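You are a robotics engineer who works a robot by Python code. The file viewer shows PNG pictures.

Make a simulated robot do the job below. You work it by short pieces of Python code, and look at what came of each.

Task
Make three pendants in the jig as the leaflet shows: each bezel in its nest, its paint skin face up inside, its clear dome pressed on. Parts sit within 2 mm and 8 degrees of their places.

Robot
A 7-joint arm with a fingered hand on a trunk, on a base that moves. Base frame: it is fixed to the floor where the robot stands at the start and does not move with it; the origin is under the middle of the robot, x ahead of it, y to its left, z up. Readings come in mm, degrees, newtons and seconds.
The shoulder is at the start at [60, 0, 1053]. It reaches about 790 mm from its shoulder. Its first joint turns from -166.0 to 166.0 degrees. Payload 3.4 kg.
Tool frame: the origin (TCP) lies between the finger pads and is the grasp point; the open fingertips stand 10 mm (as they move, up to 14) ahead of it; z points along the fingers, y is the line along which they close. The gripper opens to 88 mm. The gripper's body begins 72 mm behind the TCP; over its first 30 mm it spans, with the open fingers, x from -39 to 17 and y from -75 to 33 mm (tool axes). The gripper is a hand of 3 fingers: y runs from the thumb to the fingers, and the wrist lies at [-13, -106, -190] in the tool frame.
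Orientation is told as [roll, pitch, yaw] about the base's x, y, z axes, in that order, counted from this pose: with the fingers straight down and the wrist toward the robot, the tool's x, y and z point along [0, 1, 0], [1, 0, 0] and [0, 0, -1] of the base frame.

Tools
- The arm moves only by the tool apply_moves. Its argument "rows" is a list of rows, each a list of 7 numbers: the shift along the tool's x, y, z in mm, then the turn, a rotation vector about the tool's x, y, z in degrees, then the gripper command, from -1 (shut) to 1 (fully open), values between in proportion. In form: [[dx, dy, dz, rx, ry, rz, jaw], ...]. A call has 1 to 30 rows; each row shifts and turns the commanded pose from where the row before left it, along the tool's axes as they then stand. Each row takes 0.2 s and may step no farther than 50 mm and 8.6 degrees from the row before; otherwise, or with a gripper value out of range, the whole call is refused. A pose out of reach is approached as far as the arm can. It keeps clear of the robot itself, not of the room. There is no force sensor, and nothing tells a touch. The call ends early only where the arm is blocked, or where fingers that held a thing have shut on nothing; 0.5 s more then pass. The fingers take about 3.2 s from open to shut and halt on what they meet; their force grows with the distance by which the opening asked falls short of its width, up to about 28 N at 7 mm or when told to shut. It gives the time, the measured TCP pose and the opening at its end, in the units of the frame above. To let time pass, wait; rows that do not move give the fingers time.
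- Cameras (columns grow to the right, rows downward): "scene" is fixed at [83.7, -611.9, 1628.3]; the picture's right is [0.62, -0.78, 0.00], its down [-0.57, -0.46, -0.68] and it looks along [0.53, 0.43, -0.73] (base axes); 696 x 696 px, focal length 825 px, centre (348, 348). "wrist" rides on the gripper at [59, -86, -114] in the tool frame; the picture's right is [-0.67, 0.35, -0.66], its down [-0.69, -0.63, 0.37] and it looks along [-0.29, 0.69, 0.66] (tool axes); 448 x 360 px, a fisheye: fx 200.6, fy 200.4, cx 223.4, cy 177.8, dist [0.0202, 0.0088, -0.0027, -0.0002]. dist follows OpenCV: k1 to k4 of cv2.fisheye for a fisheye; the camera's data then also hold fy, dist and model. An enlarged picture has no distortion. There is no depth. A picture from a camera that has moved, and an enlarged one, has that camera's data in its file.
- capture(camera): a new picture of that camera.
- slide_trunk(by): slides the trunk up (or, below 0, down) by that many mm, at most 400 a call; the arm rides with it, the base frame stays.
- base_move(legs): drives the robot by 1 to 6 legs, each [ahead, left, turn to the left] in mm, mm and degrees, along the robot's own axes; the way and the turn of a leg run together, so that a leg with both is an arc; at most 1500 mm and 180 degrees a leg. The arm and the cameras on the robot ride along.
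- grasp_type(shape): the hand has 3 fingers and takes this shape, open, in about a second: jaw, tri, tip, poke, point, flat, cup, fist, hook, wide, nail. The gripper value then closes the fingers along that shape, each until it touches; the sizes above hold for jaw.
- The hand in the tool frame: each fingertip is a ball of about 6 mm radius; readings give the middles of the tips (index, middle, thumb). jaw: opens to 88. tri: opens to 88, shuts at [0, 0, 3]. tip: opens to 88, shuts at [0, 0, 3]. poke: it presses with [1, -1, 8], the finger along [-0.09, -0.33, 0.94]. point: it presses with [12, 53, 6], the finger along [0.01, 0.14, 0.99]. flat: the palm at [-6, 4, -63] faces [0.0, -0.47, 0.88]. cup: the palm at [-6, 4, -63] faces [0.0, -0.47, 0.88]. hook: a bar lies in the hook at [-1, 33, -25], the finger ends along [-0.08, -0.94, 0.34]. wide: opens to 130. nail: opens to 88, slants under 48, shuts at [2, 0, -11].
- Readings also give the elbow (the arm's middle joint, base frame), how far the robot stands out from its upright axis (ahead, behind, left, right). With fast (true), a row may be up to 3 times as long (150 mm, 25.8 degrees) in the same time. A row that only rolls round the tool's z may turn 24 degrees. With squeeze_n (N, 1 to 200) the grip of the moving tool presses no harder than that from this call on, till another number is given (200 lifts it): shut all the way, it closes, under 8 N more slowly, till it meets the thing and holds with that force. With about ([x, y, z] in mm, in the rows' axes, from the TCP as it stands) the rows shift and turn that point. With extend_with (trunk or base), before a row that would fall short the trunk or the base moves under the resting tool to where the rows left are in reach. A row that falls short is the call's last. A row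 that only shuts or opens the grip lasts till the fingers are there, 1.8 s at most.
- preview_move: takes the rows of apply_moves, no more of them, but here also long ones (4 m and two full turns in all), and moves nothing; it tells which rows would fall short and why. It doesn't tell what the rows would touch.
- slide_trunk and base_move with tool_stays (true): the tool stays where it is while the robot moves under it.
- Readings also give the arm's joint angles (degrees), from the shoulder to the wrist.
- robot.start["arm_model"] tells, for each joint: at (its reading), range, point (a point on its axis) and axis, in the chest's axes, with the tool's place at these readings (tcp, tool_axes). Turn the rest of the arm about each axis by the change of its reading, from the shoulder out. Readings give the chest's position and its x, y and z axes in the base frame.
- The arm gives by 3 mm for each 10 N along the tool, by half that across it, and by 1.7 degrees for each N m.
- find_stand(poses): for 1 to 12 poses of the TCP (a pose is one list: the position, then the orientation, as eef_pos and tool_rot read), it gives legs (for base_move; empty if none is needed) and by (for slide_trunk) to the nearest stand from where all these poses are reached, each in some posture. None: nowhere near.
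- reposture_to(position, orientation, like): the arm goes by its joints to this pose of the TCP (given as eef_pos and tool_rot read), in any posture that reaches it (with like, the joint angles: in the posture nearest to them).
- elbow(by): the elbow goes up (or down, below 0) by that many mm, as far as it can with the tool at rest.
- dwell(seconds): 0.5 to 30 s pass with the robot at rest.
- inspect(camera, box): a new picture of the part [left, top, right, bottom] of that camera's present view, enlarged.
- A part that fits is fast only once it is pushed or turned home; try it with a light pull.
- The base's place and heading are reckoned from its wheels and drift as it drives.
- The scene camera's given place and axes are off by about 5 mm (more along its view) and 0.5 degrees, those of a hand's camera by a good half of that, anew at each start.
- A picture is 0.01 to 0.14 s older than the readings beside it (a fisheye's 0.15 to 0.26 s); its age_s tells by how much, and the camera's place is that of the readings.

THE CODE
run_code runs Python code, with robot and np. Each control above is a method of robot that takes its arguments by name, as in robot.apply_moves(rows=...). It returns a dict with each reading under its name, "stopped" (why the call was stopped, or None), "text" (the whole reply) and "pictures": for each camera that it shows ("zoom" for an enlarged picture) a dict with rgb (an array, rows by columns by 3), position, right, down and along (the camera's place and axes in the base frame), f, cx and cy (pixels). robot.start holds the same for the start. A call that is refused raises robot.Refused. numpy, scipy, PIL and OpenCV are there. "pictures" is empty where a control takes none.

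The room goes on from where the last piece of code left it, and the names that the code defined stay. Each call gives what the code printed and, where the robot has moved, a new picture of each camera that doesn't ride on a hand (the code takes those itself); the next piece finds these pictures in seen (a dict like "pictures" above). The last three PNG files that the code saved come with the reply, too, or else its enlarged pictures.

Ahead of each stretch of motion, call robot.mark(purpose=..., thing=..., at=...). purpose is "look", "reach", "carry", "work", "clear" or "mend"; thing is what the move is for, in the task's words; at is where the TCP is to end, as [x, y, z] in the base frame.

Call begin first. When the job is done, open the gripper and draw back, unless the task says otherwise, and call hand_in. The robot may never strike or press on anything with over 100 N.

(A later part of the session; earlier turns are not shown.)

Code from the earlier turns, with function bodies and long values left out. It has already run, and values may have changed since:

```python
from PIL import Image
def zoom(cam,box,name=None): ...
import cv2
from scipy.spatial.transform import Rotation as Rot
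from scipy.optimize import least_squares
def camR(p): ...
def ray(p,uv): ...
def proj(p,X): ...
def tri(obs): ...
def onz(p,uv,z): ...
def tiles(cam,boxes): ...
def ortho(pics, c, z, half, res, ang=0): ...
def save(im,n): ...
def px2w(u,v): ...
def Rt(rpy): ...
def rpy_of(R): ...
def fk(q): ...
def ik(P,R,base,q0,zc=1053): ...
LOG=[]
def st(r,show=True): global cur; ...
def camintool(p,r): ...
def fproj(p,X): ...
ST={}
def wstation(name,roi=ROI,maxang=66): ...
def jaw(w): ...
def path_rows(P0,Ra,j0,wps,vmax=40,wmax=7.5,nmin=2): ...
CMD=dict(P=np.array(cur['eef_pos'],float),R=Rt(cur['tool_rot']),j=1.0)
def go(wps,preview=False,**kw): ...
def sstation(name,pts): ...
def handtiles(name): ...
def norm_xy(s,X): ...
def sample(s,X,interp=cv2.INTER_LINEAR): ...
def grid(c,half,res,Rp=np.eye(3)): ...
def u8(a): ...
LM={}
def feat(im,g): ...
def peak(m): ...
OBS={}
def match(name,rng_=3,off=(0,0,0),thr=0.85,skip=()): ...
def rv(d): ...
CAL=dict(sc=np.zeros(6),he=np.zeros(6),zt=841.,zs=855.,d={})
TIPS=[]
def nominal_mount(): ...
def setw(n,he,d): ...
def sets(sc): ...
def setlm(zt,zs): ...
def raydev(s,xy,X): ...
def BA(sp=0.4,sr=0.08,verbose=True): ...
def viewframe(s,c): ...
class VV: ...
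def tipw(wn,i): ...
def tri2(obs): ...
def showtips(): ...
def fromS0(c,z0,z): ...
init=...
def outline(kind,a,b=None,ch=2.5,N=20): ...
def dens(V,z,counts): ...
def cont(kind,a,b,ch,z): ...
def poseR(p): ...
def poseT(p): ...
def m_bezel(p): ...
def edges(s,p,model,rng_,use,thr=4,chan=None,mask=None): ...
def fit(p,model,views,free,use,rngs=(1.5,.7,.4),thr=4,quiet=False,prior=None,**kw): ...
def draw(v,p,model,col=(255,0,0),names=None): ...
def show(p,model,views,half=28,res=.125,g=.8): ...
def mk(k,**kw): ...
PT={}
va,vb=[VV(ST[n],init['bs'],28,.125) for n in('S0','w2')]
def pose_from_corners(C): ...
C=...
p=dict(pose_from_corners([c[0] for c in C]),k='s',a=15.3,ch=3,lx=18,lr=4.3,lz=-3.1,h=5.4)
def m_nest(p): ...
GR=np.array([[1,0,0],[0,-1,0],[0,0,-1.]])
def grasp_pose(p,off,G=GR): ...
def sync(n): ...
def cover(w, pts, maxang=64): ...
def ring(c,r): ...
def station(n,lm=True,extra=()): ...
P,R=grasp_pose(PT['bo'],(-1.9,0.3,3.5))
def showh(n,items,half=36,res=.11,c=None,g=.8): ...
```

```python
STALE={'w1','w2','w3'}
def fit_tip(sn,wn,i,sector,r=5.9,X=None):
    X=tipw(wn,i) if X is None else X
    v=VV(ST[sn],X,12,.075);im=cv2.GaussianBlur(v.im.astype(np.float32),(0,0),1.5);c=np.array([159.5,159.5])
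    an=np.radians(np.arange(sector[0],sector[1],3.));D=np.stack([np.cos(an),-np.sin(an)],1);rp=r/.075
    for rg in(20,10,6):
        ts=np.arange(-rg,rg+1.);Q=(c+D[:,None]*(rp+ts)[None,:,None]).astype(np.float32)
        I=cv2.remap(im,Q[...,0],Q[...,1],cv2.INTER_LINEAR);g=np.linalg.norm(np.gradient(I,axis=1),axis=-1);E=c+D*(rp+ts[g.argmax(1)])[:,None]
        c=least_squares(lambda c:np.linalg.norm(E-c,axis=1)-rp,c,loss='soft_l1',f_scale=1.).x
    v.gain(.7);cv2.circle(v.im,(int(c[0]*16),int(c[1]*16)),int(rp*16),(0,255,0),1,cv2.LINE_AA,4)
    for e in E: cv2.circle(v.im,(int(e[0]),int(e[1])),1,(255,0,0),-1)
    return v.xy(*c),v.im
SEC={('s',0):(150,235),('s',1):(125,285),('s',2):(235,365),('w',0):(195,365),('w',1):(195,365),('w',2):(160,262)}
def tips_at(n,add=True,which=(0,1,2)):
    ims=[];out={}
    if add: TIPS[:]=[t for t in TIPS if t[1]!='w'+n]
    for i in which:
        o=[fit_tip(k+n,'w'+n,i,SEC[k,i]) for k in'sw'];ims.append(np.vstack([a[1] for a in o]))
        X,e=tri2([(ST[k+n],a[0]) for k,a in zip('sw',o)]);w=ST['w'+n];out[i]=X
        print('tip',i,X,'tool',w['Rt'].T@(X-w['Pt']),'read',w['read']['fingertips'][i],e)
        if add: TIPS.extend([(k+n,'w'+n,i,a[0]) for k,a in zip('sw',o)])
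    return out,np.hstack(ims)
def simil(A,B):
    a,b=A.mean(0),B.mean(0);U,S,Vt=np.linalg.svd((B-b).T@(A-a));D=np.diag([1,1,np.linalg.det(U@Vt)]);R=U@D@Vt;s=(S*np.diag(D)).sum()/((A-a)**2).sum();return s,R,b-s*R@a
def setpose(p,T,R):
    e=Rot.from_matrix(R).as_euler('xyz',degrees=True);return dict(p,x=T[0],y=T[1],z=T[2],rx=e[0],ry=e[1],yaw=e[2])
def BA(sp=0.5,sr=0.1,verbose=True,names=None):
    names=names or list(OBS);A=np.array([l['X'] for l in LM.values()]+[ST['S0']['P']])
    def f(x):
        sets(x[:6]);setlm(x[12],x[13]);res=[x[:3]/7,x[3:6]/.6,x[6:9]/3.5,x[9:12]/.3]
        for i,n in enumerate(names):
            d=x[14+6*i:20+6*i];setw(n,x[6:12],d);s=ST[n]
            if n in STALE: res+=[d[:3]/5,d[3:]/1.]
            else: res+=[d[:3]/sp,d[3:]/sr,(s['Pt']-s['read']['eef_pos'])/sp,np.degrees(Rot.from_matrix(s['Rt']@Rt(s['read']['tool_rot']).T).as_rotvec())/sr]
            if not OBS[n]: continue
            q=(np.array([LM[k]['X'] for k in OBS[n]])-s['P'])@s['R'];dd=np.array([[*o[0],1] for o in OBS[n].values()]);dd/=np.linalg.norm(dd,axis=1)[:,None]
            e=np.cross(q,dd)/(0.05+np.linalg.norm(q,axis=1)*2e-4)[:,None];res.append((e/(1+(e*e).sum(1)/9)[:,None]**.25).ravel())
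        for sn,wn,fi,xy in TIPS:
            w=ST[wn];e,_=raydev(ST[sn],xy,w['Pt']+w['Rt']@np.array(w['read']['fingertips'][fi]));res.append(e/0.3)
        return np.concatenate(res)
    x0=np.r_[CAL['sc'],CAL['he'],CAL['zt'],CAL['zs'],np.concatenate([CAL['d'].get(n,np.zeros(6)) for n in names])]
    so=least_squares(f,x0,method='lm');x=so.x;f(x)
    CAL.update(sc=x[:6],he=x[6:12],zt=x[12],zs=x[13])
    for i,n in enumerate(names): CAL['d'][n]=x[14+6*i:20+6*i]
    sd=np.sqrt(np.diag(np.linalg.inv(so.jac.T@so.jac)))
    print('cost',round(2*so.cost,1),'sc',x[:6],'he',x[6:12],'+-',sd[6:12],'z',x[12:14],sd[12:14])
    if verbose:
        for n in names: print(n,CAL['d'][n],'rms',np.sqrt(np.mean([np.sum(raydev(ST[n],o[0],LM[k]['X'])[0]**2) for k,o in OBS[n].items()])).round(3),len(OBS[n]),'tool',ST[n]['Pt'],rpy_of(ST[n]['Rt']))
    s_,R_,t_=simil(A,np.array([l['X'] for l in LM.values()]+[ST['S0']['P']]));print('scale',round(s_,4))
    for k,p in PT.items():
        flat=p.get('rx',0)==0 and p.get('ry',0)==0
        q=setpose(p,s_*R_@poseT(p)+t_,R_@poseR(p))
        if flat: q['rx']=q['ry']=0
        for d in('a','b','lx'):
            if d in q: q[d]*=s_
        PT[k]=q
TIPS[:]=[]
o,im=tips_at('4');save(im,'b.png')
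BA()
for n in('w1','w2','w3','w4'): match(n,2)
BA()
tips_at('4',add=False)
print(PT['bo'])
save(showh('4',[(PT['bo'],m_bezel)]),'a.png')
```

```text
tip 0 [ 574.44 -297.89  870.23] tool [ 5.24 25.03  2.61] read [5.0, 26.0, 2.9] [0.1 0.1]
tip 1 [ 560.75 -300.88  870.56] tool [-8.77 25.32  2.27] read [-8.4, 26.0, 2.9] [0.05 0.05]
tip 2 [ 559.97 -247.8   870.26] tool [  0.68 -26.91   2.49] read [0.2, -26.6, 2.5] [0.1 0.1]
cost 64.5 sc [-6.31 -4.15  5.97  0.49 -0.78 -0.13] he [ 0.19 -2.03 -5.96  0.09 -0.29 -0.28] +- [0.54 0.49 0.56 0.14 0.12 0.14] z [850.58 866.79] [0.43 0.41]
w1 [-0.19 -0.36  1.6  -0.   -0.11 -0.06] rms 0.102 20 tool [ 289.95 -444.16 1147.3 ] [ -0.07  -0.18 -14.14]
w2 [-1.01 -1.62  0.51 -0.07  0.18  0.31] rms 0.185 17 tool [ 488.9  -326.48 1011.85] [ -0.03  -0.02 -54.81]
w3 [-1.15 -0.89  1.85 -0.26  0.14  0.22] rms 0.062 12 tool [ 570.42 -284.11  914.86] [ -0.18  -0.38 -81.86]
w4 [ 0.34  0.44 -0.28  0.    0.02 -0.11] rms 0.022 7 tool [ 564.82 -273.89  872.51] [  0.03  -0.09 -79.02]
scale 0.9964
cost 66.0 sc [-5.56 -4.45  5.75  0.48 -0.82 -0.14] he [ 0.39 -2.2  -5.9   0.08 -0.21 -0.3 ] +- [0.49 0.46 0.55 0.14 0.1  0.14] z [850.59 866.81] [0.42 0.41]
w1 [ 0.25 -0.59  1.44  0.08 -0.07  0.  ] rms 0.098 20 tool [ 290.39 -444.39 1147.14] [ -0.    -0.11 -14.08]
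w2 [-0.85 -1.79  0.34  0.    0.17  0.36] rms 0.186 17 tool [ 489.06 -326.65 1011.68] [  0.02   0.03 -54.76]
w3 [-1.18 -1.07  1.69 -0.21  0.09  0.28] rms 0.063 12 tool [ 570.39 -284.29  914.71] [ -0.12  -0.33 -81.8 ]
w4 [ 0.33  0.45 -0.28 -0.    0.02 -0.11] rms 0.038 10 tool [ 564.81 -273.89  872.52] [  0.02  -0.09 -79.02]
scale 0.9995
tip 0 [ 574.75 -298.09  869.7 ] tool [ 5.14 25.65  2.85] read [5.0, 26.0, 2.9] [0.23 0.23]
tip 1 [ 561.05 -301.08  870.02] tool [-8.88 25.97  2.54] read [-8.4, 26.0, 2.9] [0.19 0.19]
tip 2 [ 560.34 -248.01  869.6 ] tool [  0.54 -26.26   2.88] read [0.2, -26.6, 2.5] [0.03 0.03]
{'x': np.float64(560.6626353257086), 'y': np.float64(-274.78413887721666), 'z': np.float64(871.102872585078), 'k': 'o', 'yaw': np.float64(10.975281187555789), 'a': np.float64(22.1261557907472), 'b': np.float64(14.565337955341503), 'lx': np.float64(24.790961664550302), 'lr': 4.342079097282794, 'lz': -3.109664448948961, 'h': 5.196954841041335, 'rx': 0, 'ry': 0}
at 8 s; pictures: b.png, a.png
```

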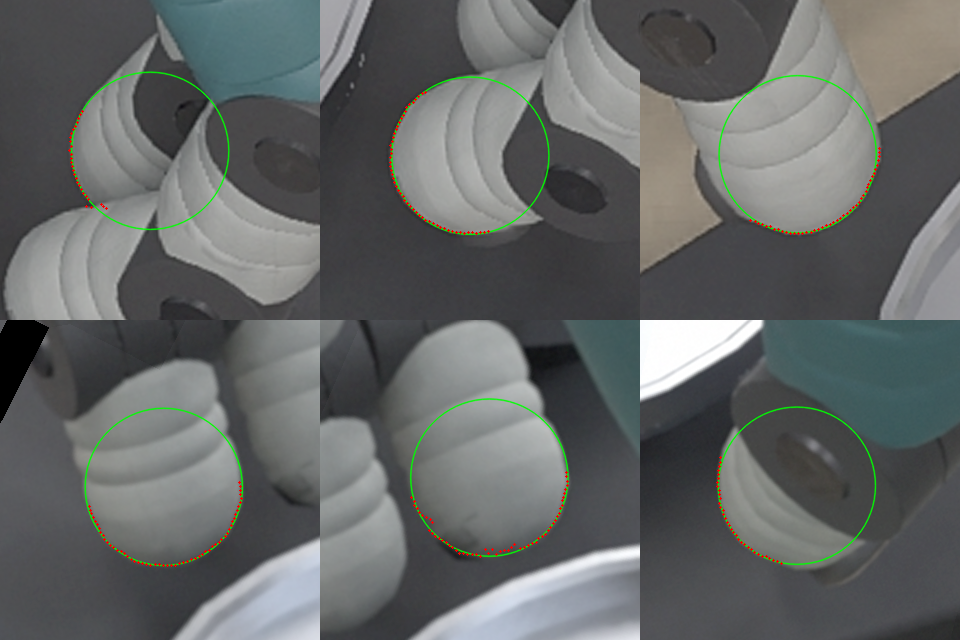

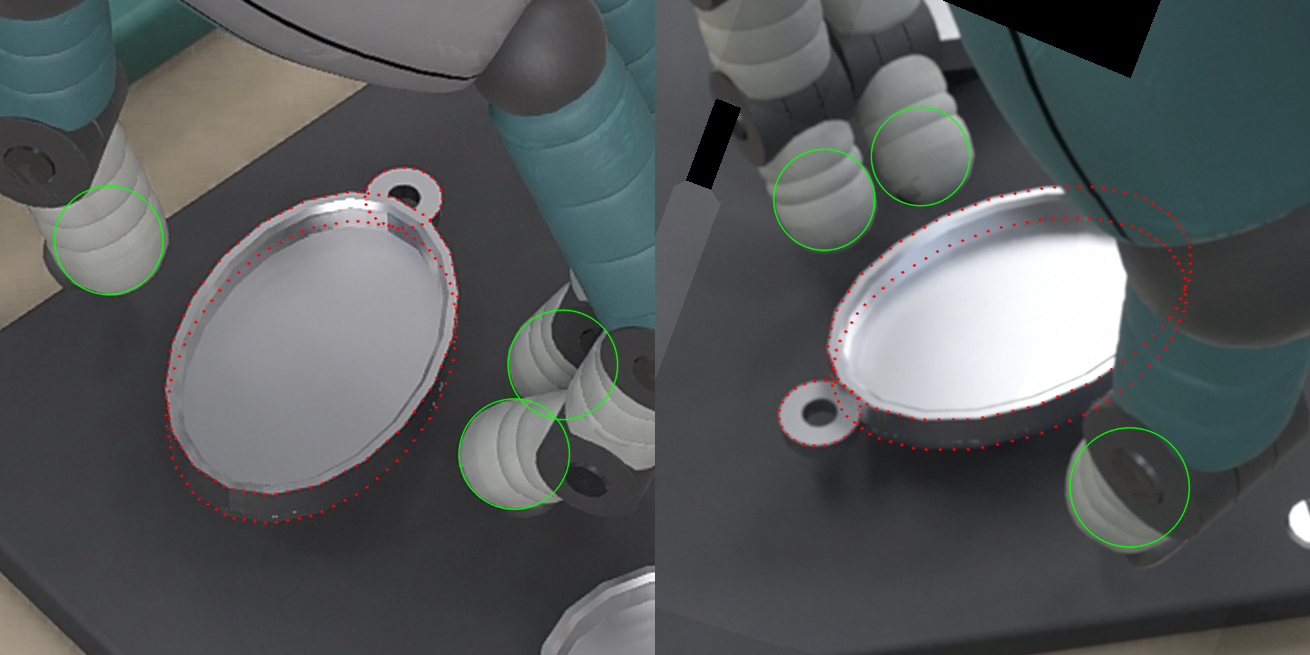

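```python
def go(wps,preview=False,hold=0,then=None,**kw):
    sq=kw.pop('squeeze_n',None)
    rows=path_rows(CMD['P'],CMD['R'],CMD['j'],wps,**kw) if wps else []
    j=wps[-1][2] if wps else CMD['j']
    if then is not None: j=then;rows.append([0,0,0,0,0,0,j])
    rows+=[[0,0,0,0,0,0,j]]*hold
    if preview: print(robot.preview_move(rows=rows)['text']);return rows
    r=robot.apply_moves(rows=rows,**({'squeeze_n':sq} if sq else {}))
    if wps: CMD.update(P=np.array(wps[-1][0],float),R=wps[-1][1])
    CMD['j']=j
    st(r);LOG[-1]['cmd']=dict(CMD);return r
def locate(n,rng_=2.5,skip=()):
    wn='w'+n;s=ST[wn]
    for rg in(rng_,1.5):
        o=match(wn,rg,skip=skip)
        def f(d):
            setw(wn,CAL['he'],d);res=[d[:3]/.6,d[3:]/.12,(s['Pt']-s['read']['eef_pos'])/.6,np.degrees(Rot.from_matrix(s['Rt']@Rt(s['read']['tool_rot']).T).as_rotvec())/.12]
            for k,v in o.items():
                e,dist=raydev(s,v[0],LM[k]['X']);e=e/(.05+dist*2e-4);res.append(e/(1+e@e/9)**.25)
            return np.concatenate(res)
        d=least_squares(f,np.zeros(6)).x;f(d);CAL['d'][wn]=d
    print('locate',wn,d,len(o),'rms',np.sqrt(np.mean([np.sum(raydev(s,v[0],LM[k]['X'])[0]**2) for k,v in o.items()])).round(3) if o else None,'tool',s['Pt'],rpy_of(s['Rt']))
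def intool(p,n):
    w=ST['w'+n];t=w['Rt'].T@(poseT(p)-w['Pt']);R=w['Rt'].T@poseR(p)
    print('in tool',t,np.degrees(Rot.from_matrix(R@GR).as_rotvec()));return t,R
F6=['x','y','z','rx','ry','yaw']
sync('w4')
P,R=grasp_pose(PT['bo'],(-1.9,0.3,3.2));print(P,rpy_of(R))
go([(P,R,jaw(36))],then=-1,hold=2,squeeze_n=5)
station('5');locate('5')
p=fit(PT['bo'],m_bezel,['s5','w5'],F6,['rim','loop']);intool(p,'5')
o,im=tips_at('5',add=False)
save(showh('5',[(p,m_bezel)]),'a.png')
```

```text
[ 562.47 -274.13  874.3 ] [  0.     0.   -79.02]
t 10.1 pos [562.4, -273.0, 872.8] rot [-0.3, 0.3, -79.1] w 25.6 tips [[6.1, 17.0, 3.3], [-9.6, 18.1, 3.5], [-0.1, -19.3, 2.3]] q [114.0, -23.9, 108.4, 138.9, -32.8, 19.0, 94.2] stopped None
tiles 12 tool by cam [ 563.14 -273.35  873.24] [ -0.17   0.29 -79.08] cmd [ 562.47 -274.13  874.3 ] [  0.     0.   -79.02]
locate w5 [ 0.09 -0.45  0.22 -0.01  0.03  0.03] 10 rms 0.059 tool [ 563.23 -273.8   873.46] [ -0.2    0.29 -79.05]
{'x': 559.73, 'y': -273.76, 'z': 871.2, 'rx': 0.07, 'ry': 0.22, 'yaw': 10.63} [71, 43] med 0.028
in tool [-3.42 -0.69  2.28] [-0.21 -0.03  0.31]
tip 0 [ 571.7  -289.39  870.84] tool [ 5.37 16.93  2.52] read [6.1, 17.0, 3.3] [0.16 0.16]
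tip 1 [ 556.82 -293.52  871.75] tool [-10.03  18.16   1.65] read [-9.6, 18.1, 3.5] [0.31 0.31]
tip 2 [ 560.01 -255.59  870.49] tool [  0.31 -18.47   3.06] read [-0.1, -19.3, 2.3] [0.04 0.04]
at 10 s; pictures: scene, a.png
```

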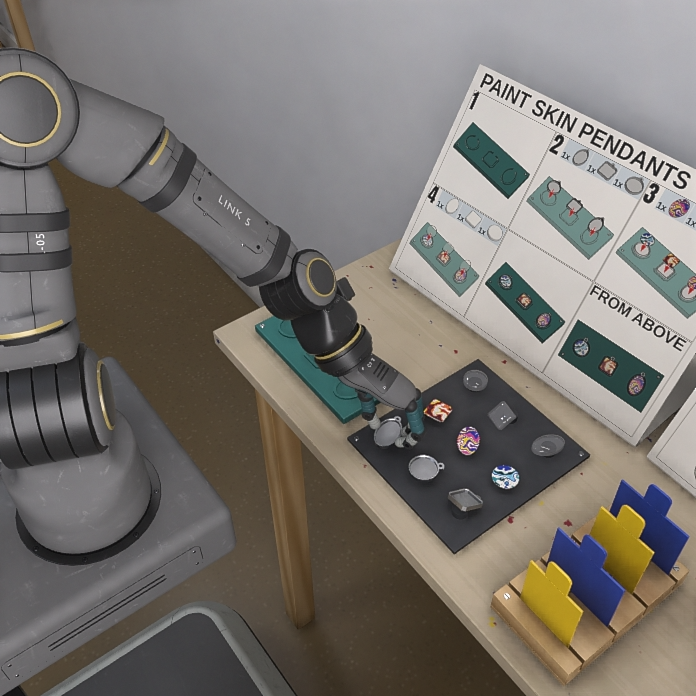

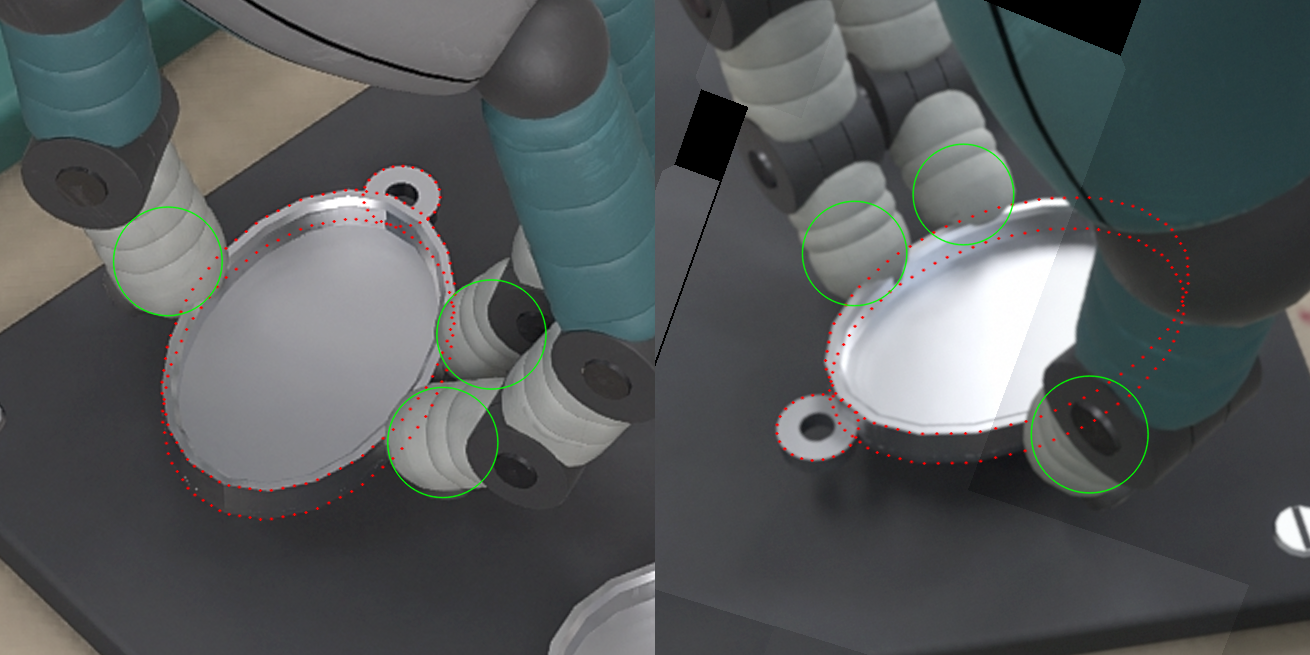

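```python
HT,HR=intool(p,'5')
JY=np.degrees(np.arctan2(*(poseT(PT['nr'])-poseT(PT['no']))[[1,0]]))-90;print('jig yaw',JY,[poseT(PT[k]) for k in('no','ns','nr')])
def tool_for(T,Rp,HT,HR):
    R=Rp@HR.T;return np.array(T,float)-R@HT,R
def Rz(a): return Rot.from_euler('z',a,degrees=True).as_matrix()
def held(k,n,HT,HR): w=ST['w'+n];return setpose(PT[k],w['Pt']+w['Rt']@HT,w['Rt']@HR)
UP=np.array([0,0,1.])
def arc(Pa,Ra,Pb,Rb,ja,jb,top,lift=None,land=14,v=38):
    # straight up, over in a rounded bow, straight down
    lift=UP*14 if lift is None else lift
    land=UP*land if np.isscalar(land) else land
    A=Pa+lift;B=Pb+land;w=[(A,Ra,ja,12)];rvv=Rot.from_matrix(Ra.T@Rb).as_rotvec()
    c1=A.copy();c2=B.copy();c1[2]=max(A[2],top+(top-A[2])/3);c2[2]=max(B[2],top+(top-B[2])/3)
    for t in np.linspace(0,1,11)[1:]:
        Q=(1-t)**3*A+3*(1-t)**2*t*c1+3*(1-t)*t*t*c2+t**3*B;u=3*t*t-2*t**3
        w.append((Q,Ra@Rot.from_rotvec(rvv*u).as_matrix(),ja+(jb-ja)*u,v if .15<t<.95 else 20))
    w.append((Pb,Rb,jb,12));return w
sync('w5')
Pn,Rn=tool_for(poseT(PT['no'])+UP*2.65,Rz(JY),HT,HR)
robot.mark(purpose='carry',thing='oval bezel',at=list(map(float,Pn)))
go(arc(CMD['P'],CMD['R'],Pn+UP*8,Rn,-1,-1,900,land=10),hold=2)
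station('6',extra=[poseT(PT['no'])]);locate('6')
p=fit(held('bo','6',HT,HR),m_bezel,['s6','w6'],F6,['rim','loop'],(2,1,.5));intool(p,'6')
save(showh('6',[(p,m_bezel),(PT['no'],m_nest,(255,255,0),['top'])]),'a.png')
Image.fromarray(ST['w6']['full']['rgb']).resize((896,720),Image.LANCZOS).save('b.png')
```

```text
in tool [-3.42 -0.69  2.28] [-0.21 -0.03  0.31]
jig yaw -14.052737353637497 [array([ 594.65, -192.56,  865.32]), array([ 610.37, -129.47,  865.38]), array([626.24, -66.35, 865.35])]
t 12.4 pos [595.7, -192.4, 878.6] rot [0.4, 0.3, -103.9] w 15.0 tips [[4.5, 8.6, 2.2], [-8.9, 10.9, 2.9], [-0.1, -12.9, 1.6]] q [110.9, -32.0, 120.2, 123.3, -11.7, 47.6, 110.0] stopped None
tiles 12 tool by cam [ 597.2  -193.42  880.46] [   0.34    0.4  -103.73] cmd [ 597.8  -194.05  878.25] [   0.03    0.21 -103.74]
locate w6 [-0.32  0.41 -0.47 -0.08  0.05 -0.04] 12 rms 0.072 tool [ 596.88 -193.02  879.99] [   0.31    0.31 -103.77]
{'x': 593.09, 'y': -191.97, 'z': 877.69, 'rx': -1.84, 'ry': -3.9, 'yaw': -12.87} [18, 11] med 0.132
in tool [-3.94 -0.11  2.28] [-2.11  3.6  -0.86]
at 13 s; pictures: scene, a.png, b.png
```

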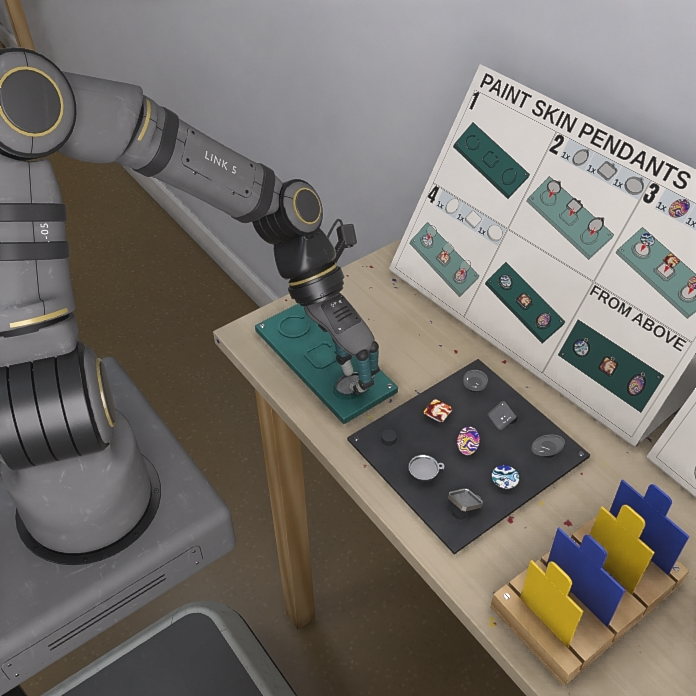

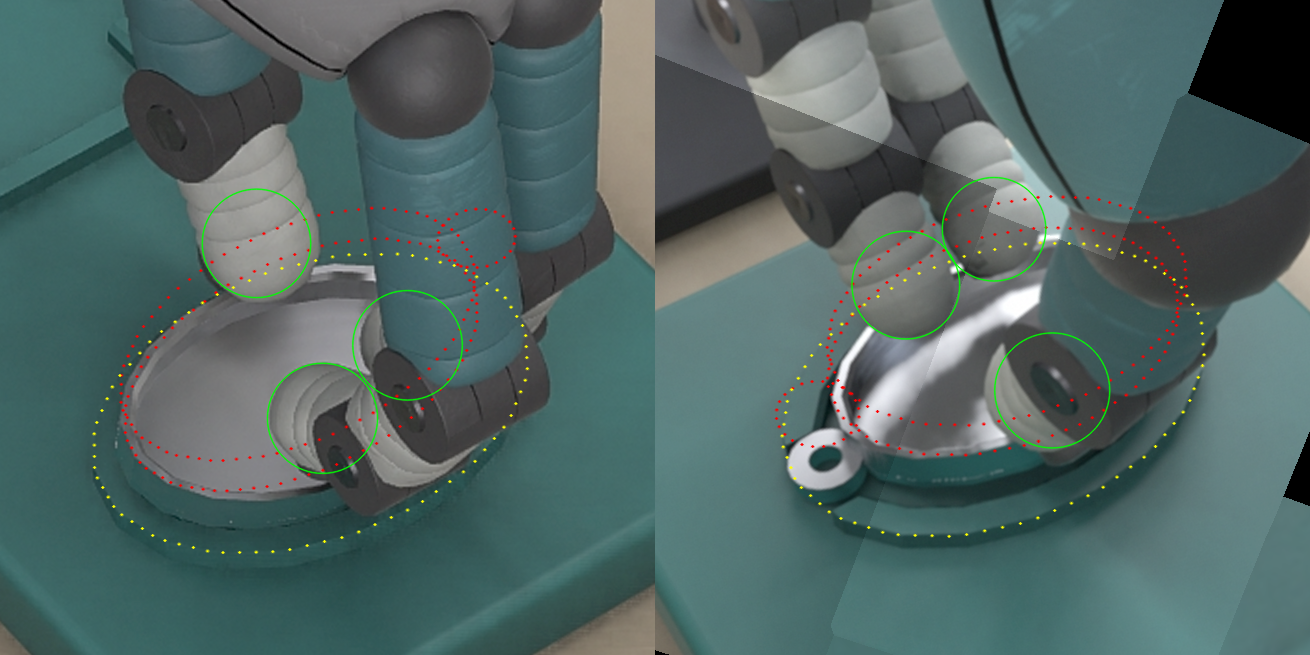

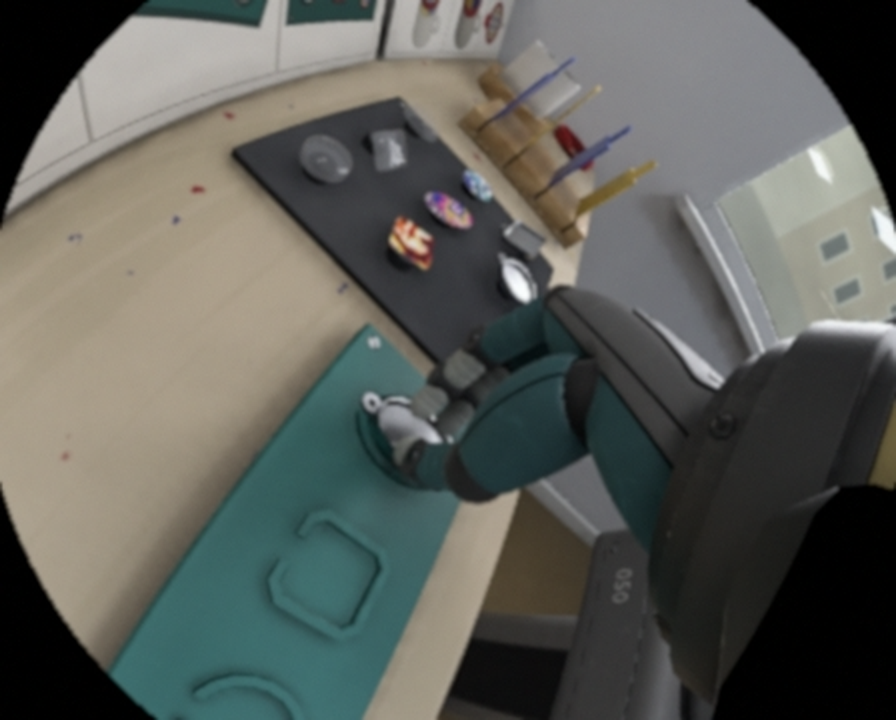

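```python
station('6b',extra=[poseT(PT['no'])]);locate('6b')
p0=dict(PT['bo'],x=595,y=-191.5,z=872,yaw=-14)
p=fit(p0,m_bezel,['s6b','w6b'],F6,['rim','loop'],(2.5,1.5,1,.5));intool(p,'6b')
save(showh('6b',[(p,m_bezel,(255,0,0),['rim','loop']),(PT['no'],m_nest,(255,255,0),['top'])],c=poseT(p),half=32,res=.08),'a.png')
o,im=tips_at('6b',add=False);save(im,'b.png')
print(cur['text'])
```

```text
tiles 12 tool by cam [ 597.19 -193.62  880.56] [   0.34    0.4  -103.74] cmd [ 597.8  -194.05  878.25] [   0.03    0.21 -103.74]
locate w6b [-0.35  0.4  -0.58 -0.08  0.03 -0.05] 12 rms 0.056 tool [ 596.84 -193.21  879.98] [   0.33    0.32 -103.79]
{'x': 593.92, 'y': -191.2, 'z': 871.81, 'rx': 3.13, 'ry': -4.68, 'yaw': -10.62} [33, 23] med 0.137
in tool [-3.37 -1.22  8.16] [ 2.94  4.25 -3.29]
tip 0 [ 599.61 -202.62  877.89] tool [4.92 8.49 2.07] read [4.5, 8.6, 2.2] [0.3 0.3]
tip 1 [ 585.74 -201.53  877.35] tool [-8.81 10.74  2.52] read [-8.9, 10.9, 2.9] [0.07 0.07]
tip 2 [ 600.35 -181.38  877.85] tool [  0.57 -12.32   2.2 ] read [-0.1, -12.9, 1.6] [0.13 0.13]
time: 12.4
eef_pos: [595.7, -192.4, 878.6]
tool_rot: [0.4, 0.3, -103.9]
width: 15.0
shape: jaw
fingertips: [[4.5, 8.6, 2.2], [-8.9, 10.9, 2.9], [-0.1, -12.9, 1.6]]
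joint angles: [110.9, -32.0, 120.2, 123.3, -11.7, 47.6, 110.0]
elbow: [388.9, 13.4, 1266.3]
joints allow a turn about the tool's z of: [130.0, -70.0]
trunk travel left (down, up): [-526.0, 64.0]
robot x, y, heading: [219.5, -79.7, -14.0]
stands out: [472.0, 252.0, 268.0, 273.0]
chest position: [216.2, -77.1, 1052.4]
chest axes: [[0.9698, -0.244, 0.0004], [0.244, 0.9698, -0.0011], [-0.0001, 0.0011, 1.0]]
at 16 s; pictures: a.png, b.png
```

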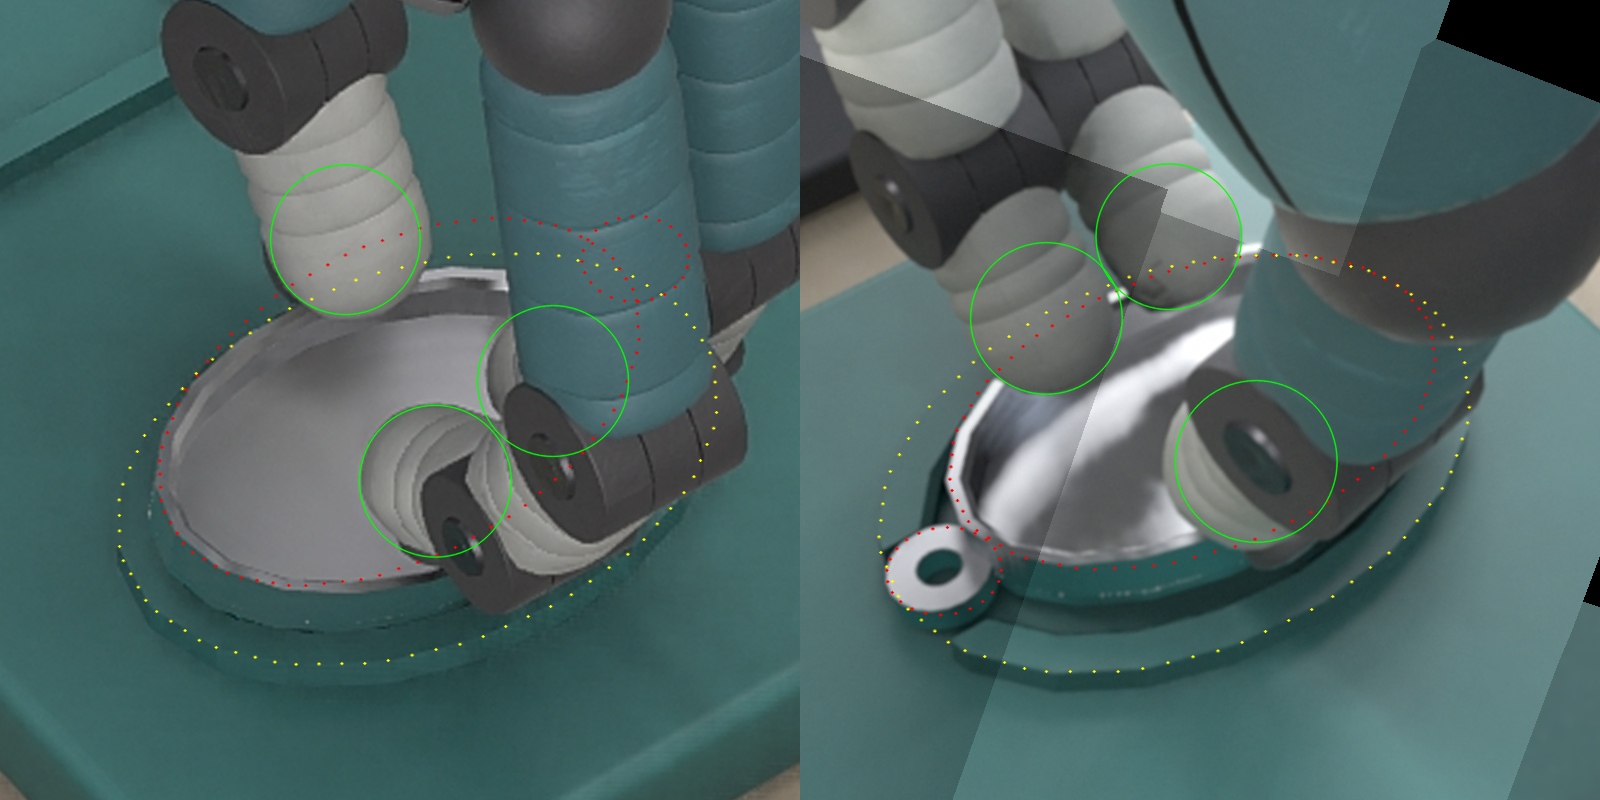

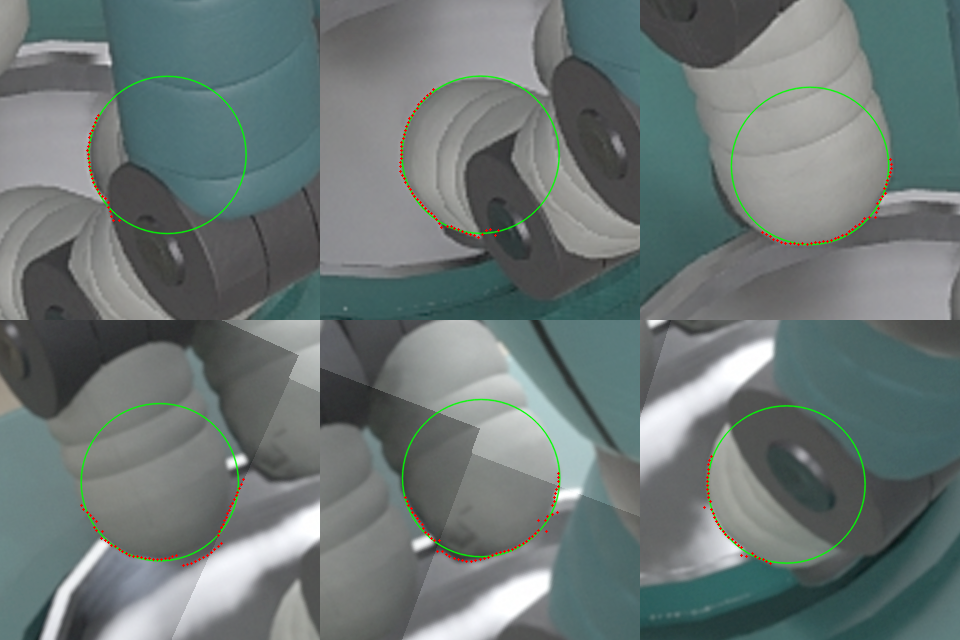

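```python
def fitpts(p,model,pts,free):
    # pts: list of (VV, contour index, (u,v))
    def f(x):
        q=dict(p);q.update(zip(free,x));cs=model(q);res=[]
        for v,ci,uv in pts:
            U=v.px(cs[ci]['P']@poseR(q).T+poseT(q));A=U;B=np.roll(U,-1,0);t=np.clip(((uv-A)*(B-A)).sum(1)/((B-A)**2).sum(1),0,1)
            D=A+(B-A)*t[:,None]-uv;i=np.argmin((D*D).sum(1));e=(B-A)[i];res.append(np.sign(e[0]*D[i,1]-e[1]*D[i,0])*np.linalg.norm(D[i])*v.res)
        return res
    so=least_squares(f,[p.get(k,0) for k in free]);q=dict(p);q.update(zip(free,map(float,so.x)));print({k:round(q[k],2) for k in free},np.abs(so.fun).max().round(2));return q
va,vb=[VV(ST[k+'6b'],poseT(p),32,.08) for k in'sw']
pts=[(va,0,u) for u in[(470,268),(250,328),(190,382),(157,470),(215,557),(300,590),(400,587)]]+[(vb,0,u) for u in[(190,385),(150,455),(280,564),(360,549),(440,245)]]+[(vb,1,u) for u in[(86,570),(140,524),(140,612)]]
p1=fitpts(p,m_bezel,pts,F6)
p1=fit(p1,m_bezel,['s6b','w6b'],F6,{'rim':0,'loop':0},(.5,.4));intool(p1,'6b')
save(showh('6b',[(p1,m_bezel),(PT['no'],m_nest,(255,255,0),['top'])],c=poseT(p),half=32,res=.08),'a.png')
B=m_bezel(p1)[2]['P']@poseR(p1).T+poseT(p1);print('bottom z',B[:,2].min(),B[:,2].max())
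w=ST['w6b']
save(np.vstack([np.hstack([VV(ST[k+'6b'],tipw('w6b',i)-UP*4,12,.05).gain(.6).im for i in range(3)]) for k in'sw']),'b.png')
```

```text
{'x': 592.72, 'y': -192.86, 'z': 870.62, 'rx': 8.47, 'ry': 6.03, 'yaw': -16.72} 0.22
{'x': 592.63, 'y': -192.75, 'z': 870.53, 'rx': 7.32, 'ry': 4.88, 'yaw': -16.23} [50, 39] med 0.044
in tool [-4.26  0.6   9.42] [ 7.09 -5.04  2.78]
bottom z 862.780003757636 868.0000540698388
at 16 s; pictures: a.png, b.png
```

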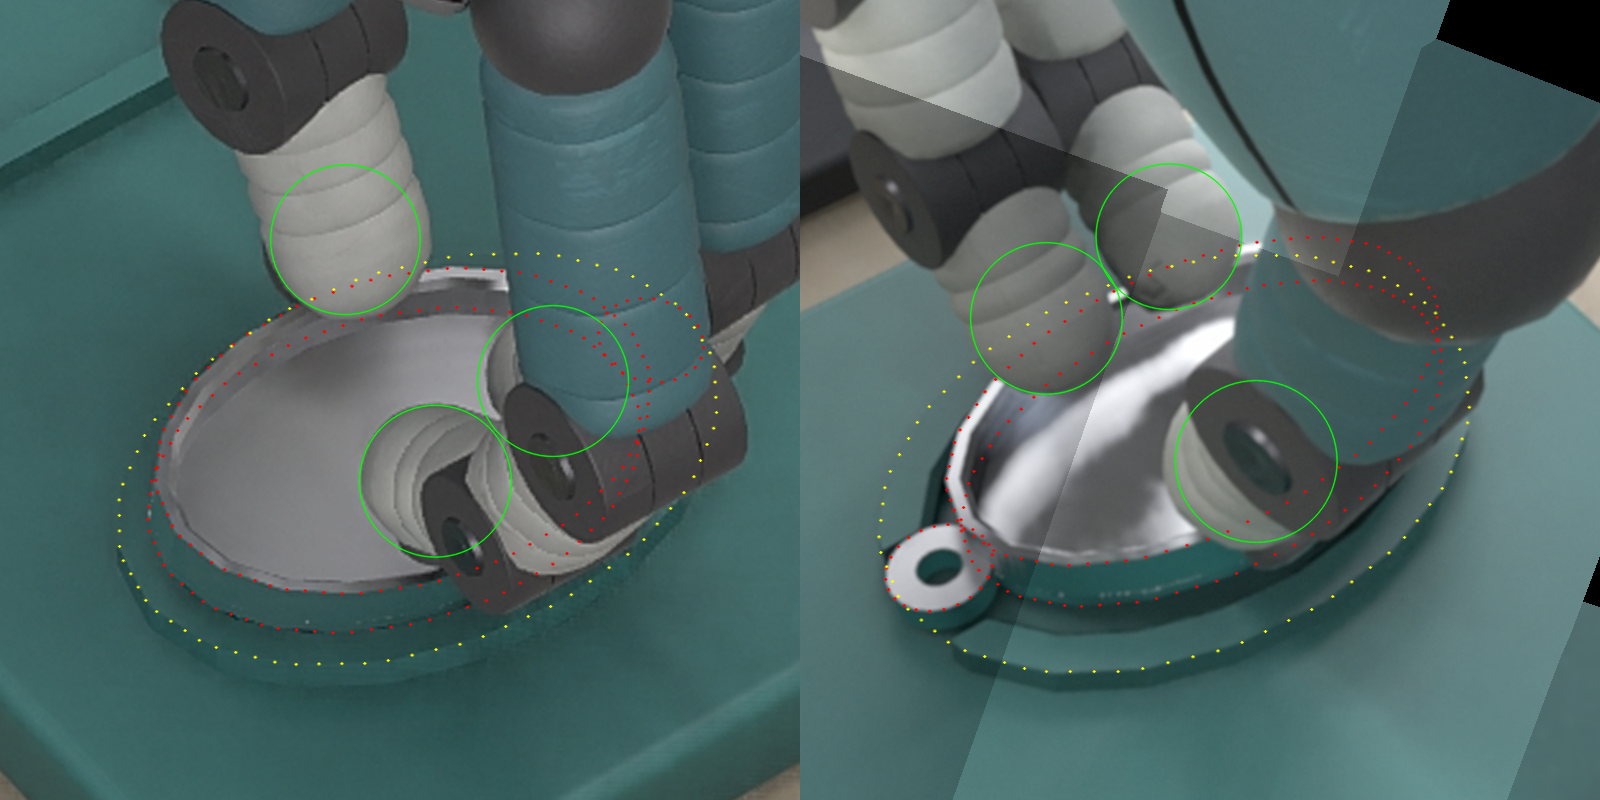

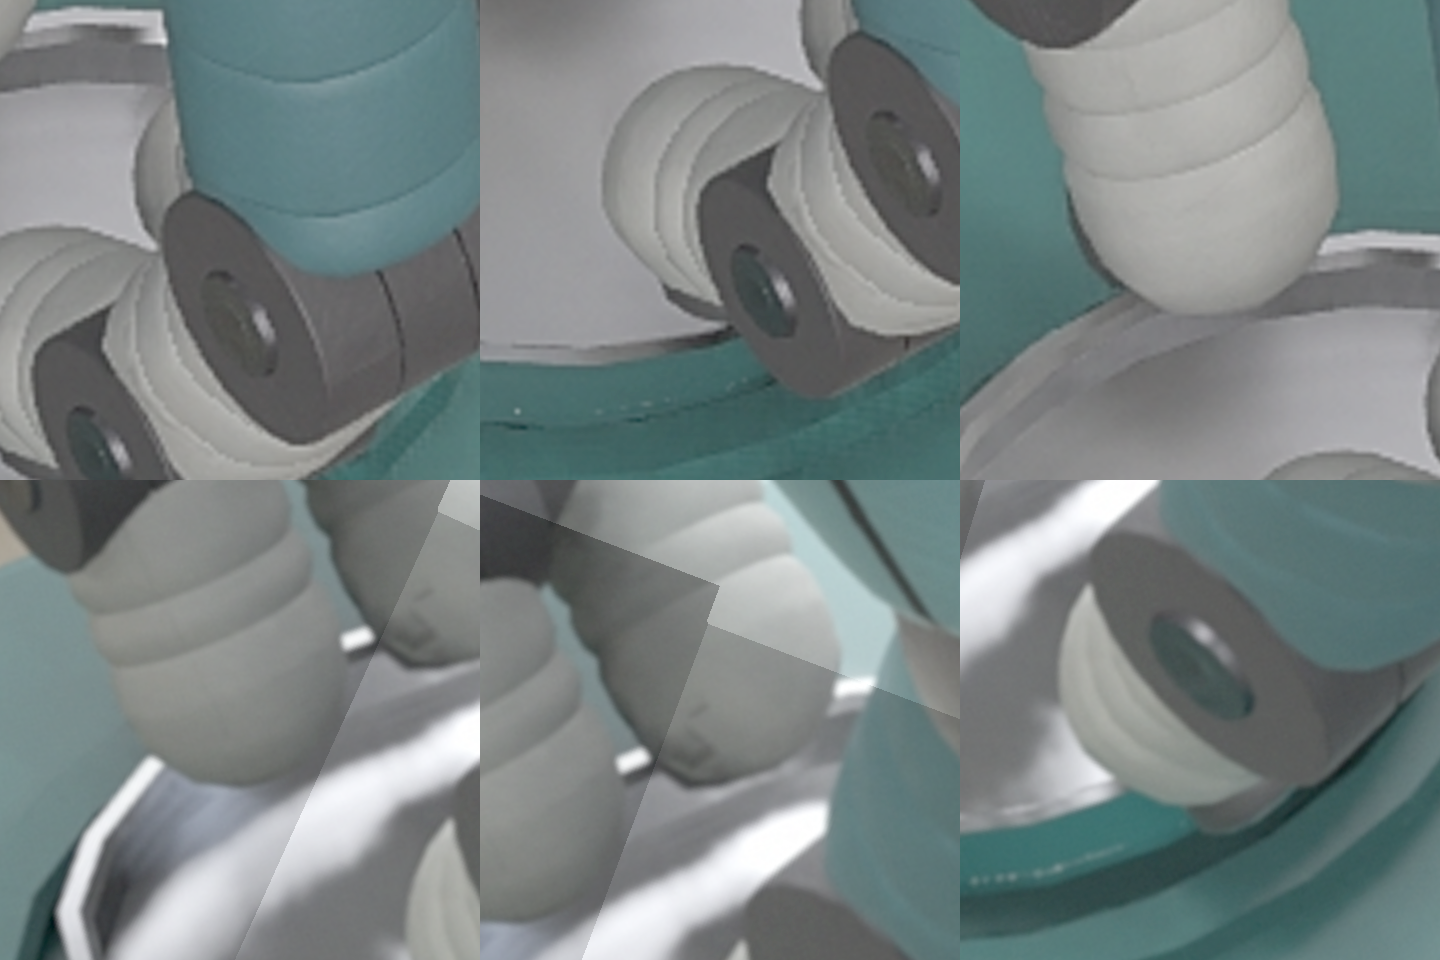

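```python
ex=Rz(JY)[:,0];ey=Rz(JY)[:,1]
sync('w6b')
P=CMD['P']+2.4*ex+0.3*ey
robot.mark(purpose='mend',thing='oval bezel',at=list(map(float,P)))
go([(P,CMD['R'],-1)],then=jaw(44),hold=2)
station('7',extra=[poseT(PT['no'])]);locate('7')
def seated(k,dz): n=PT['n'+k[1]];return dict(PT[k],x=n['x'],y=n['y'],z=n['z']+dz,rx=0,ry=0,yaw=JY)
def rel(p,k): n=PT['n'+k[1]];print('rel nest',Rz(JY).T@(poseT(p)-poseT(n)),'rx,ry,dyaw',round(p.get('rx',0),2),round(p.get('ry',0),2),round(p['yaw']-JY,2))
p=fit(seated('bo',2.65),m_bezel,['s7','w7'],F6,['rim','loop'],(1.5,1,.5));rel(p,'bo')
save(showh('7',[(p,m_bezel,(255,0,0),['rim','loop']),(PT['no'],m_nest,(255,255,0),['top'])],c=poseT(p)+UP*3,half=34,res=.085),'a.png')
```

```text
t 17.4 pos [599.9, -193.5, 879.0] rot [0.2, 0.2, -103.8] w 43.1 tips [[5.2, 28.0, 2.6], [-8.7, 27.6, 3.9], [-0.2, -28.5, 1.8]] q [111.9, -32.8, 120.8, 122.4, -11.2, 47.6, 109.5] stopped None
tiles 13 tool by cam [ 600.89 -193.93  878.77] [   0.28    0.3  -103.85] cmd [ 599.24 -193.51  879.98] [   0.33    0.32 -103.79]
locate w7 [-0.21 -0.52  0.19 -0.02  0.01  0.08] 12 rms 0.067 tool [ 600.68 -194.45  878.97] [   0.27    0.28 -103.77]
{'x': 594.25, 'y': -192.72, 'z': 868.17, 'rx': -0.15, 'ry': 0.09, 'yaw': -15.0} [63, 57] med 0.038
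rel nest [-0.35 -0.25  2.85] rx,ry,dyaw -0.15 0.09 -0.94
at 17 s; pictures: scene, a.png
```

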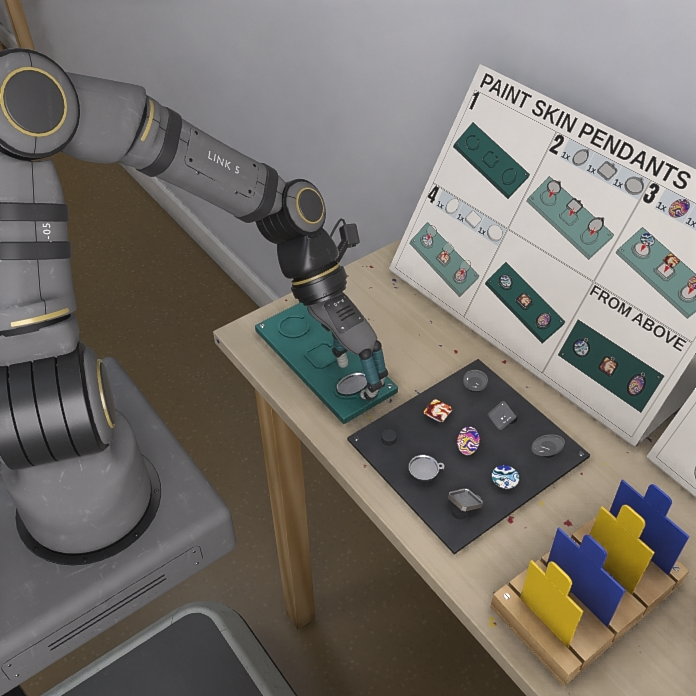

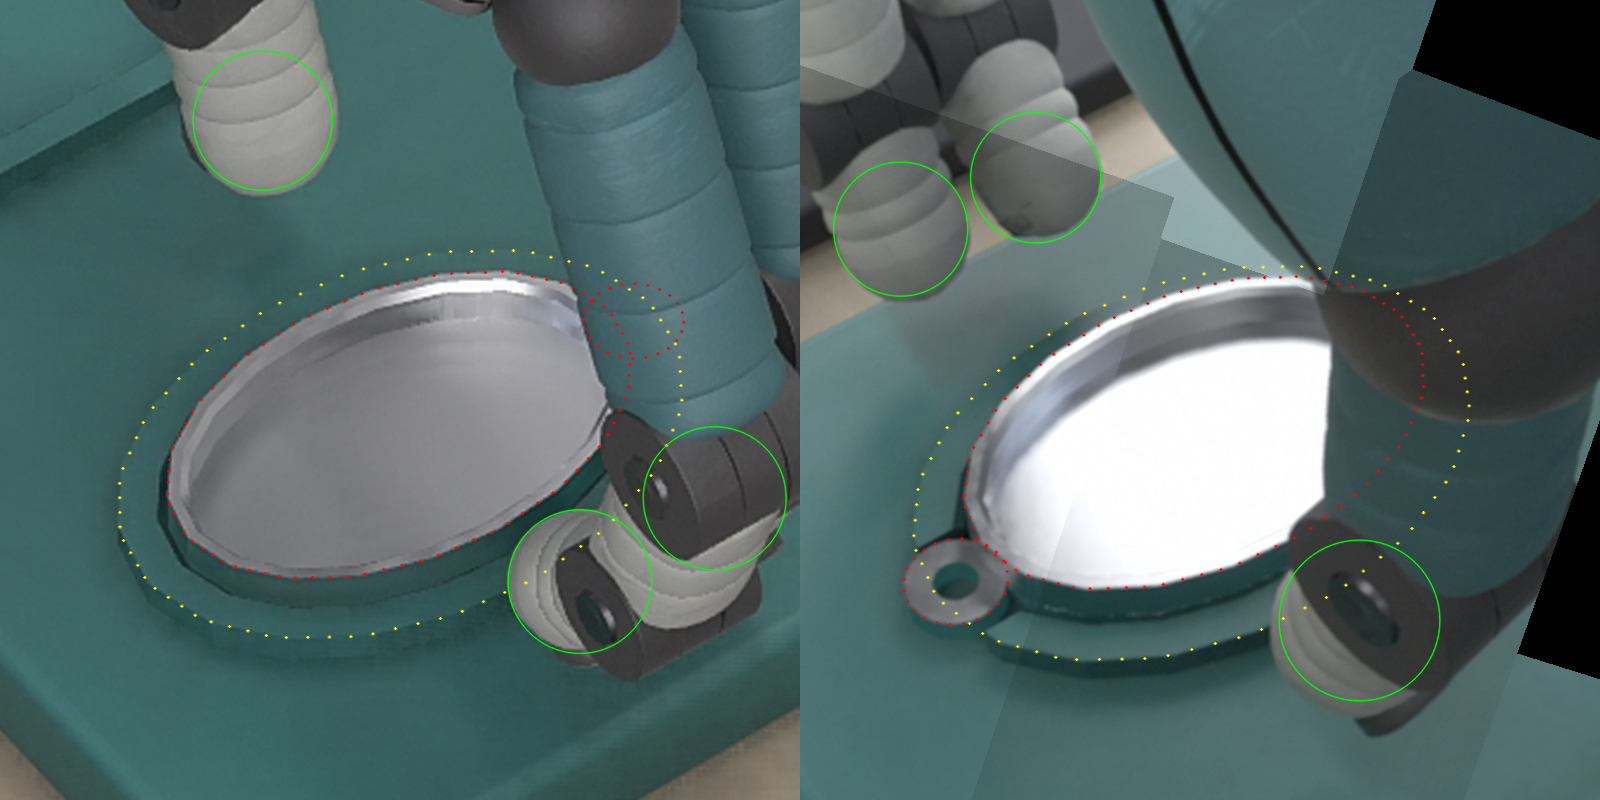

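```python
PT['bo']=dict(p,rx=0,ry=0)
OBS.pop('w6',None);STALE.add('w6b')
o,im=tips_at('7',which=(1,2))
BA()
ims=[]
for sn,wn,i in[('s2','w2',2),('s3','w3',2),('s4','w4',2),('s7','w7',2),('w2','w2',2),('w3','w3',2),('w4','w4',2),('w7','w7',2),('s2','w2',1),('s3','w3',1),('s4','w4',1),('s7','w7',1)]:
    ims.append(VV(ST[sn],tipw(wn,i),11,.06).gain(.55).im)
save(np.vstack([np.hstack(ims[i:i+4]) for i in(0,4,8)]),'a.png')
```

```text
tip 1 [ 585.48 -219.19  875.41] tool [-8.89 27.66  3.38] read [-8.7, 27.6, 3.9] [0.04 0.04]
tip 2 [ 606.39 -167.75  877.99] tool [ -0.82 -27.29   1.11] read [-0.2, -28.5, 1.8] [0.12 0.12]
cost 105.9 sc [-8.68 -5.09  9.8   0.46 -0.77 -0.1 ] he [ 0.93 -2.89 -6.39  0.06 -0.22 -0.28] +- [0.34 0.32 0.38 0.1  0.07 0.1 ] z [849.99 866.36] [0.27 0.26]
w1 [-1.36 -0.86  2.79  0.05 -0.08 -0.03] rms 0.098 20 tool [ 288.78 -444.66 1148.49] [ -0.03  -0.13 -14.12]
w2 [-1.46 -1.73  0.86 -0.02  0.17  0.33] rms 0.193 17 tool [ 488.45 -326.59 1012.2 ] [  0.01   0.01 -54.79]
w3 [-1.45 -0.84  1.71 -0.22  0.1   0.25] rms 0.072 12 tool [ 570.12 -284.06  914.72] [ -0.14  -0.34 -81.83]
w4 [ 0.03  0.74 -0.44 -0.01  0.05 -0.13] rms 0.032 10 tool [ 564.51 -273.59  872.35] [ -0.    -0.09 -79.04]
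w5 [-0.22 -0.17  0.03 -0.01  0.05  0.01] rms 0.049 10 tool [ 562.92 -273.51  873.28] [ -0.22   0.29 -79.08]
w6b [-0.47  1.21 -0.68 -0.07  0.08 -0.08] rms 0.036 12 tool [ 596.72 -192.41  879.89] [   0.28    0.31 -103.82]
w7 [-0.32  0.26  0.01 -0.03  0.03  0.05] rms 0.051 12 tool [ 600.57 -193.68  878.78] [   0.25    0.26 -103.8 ]
scale 1.0056
at 17 s; pictures: a.png
```

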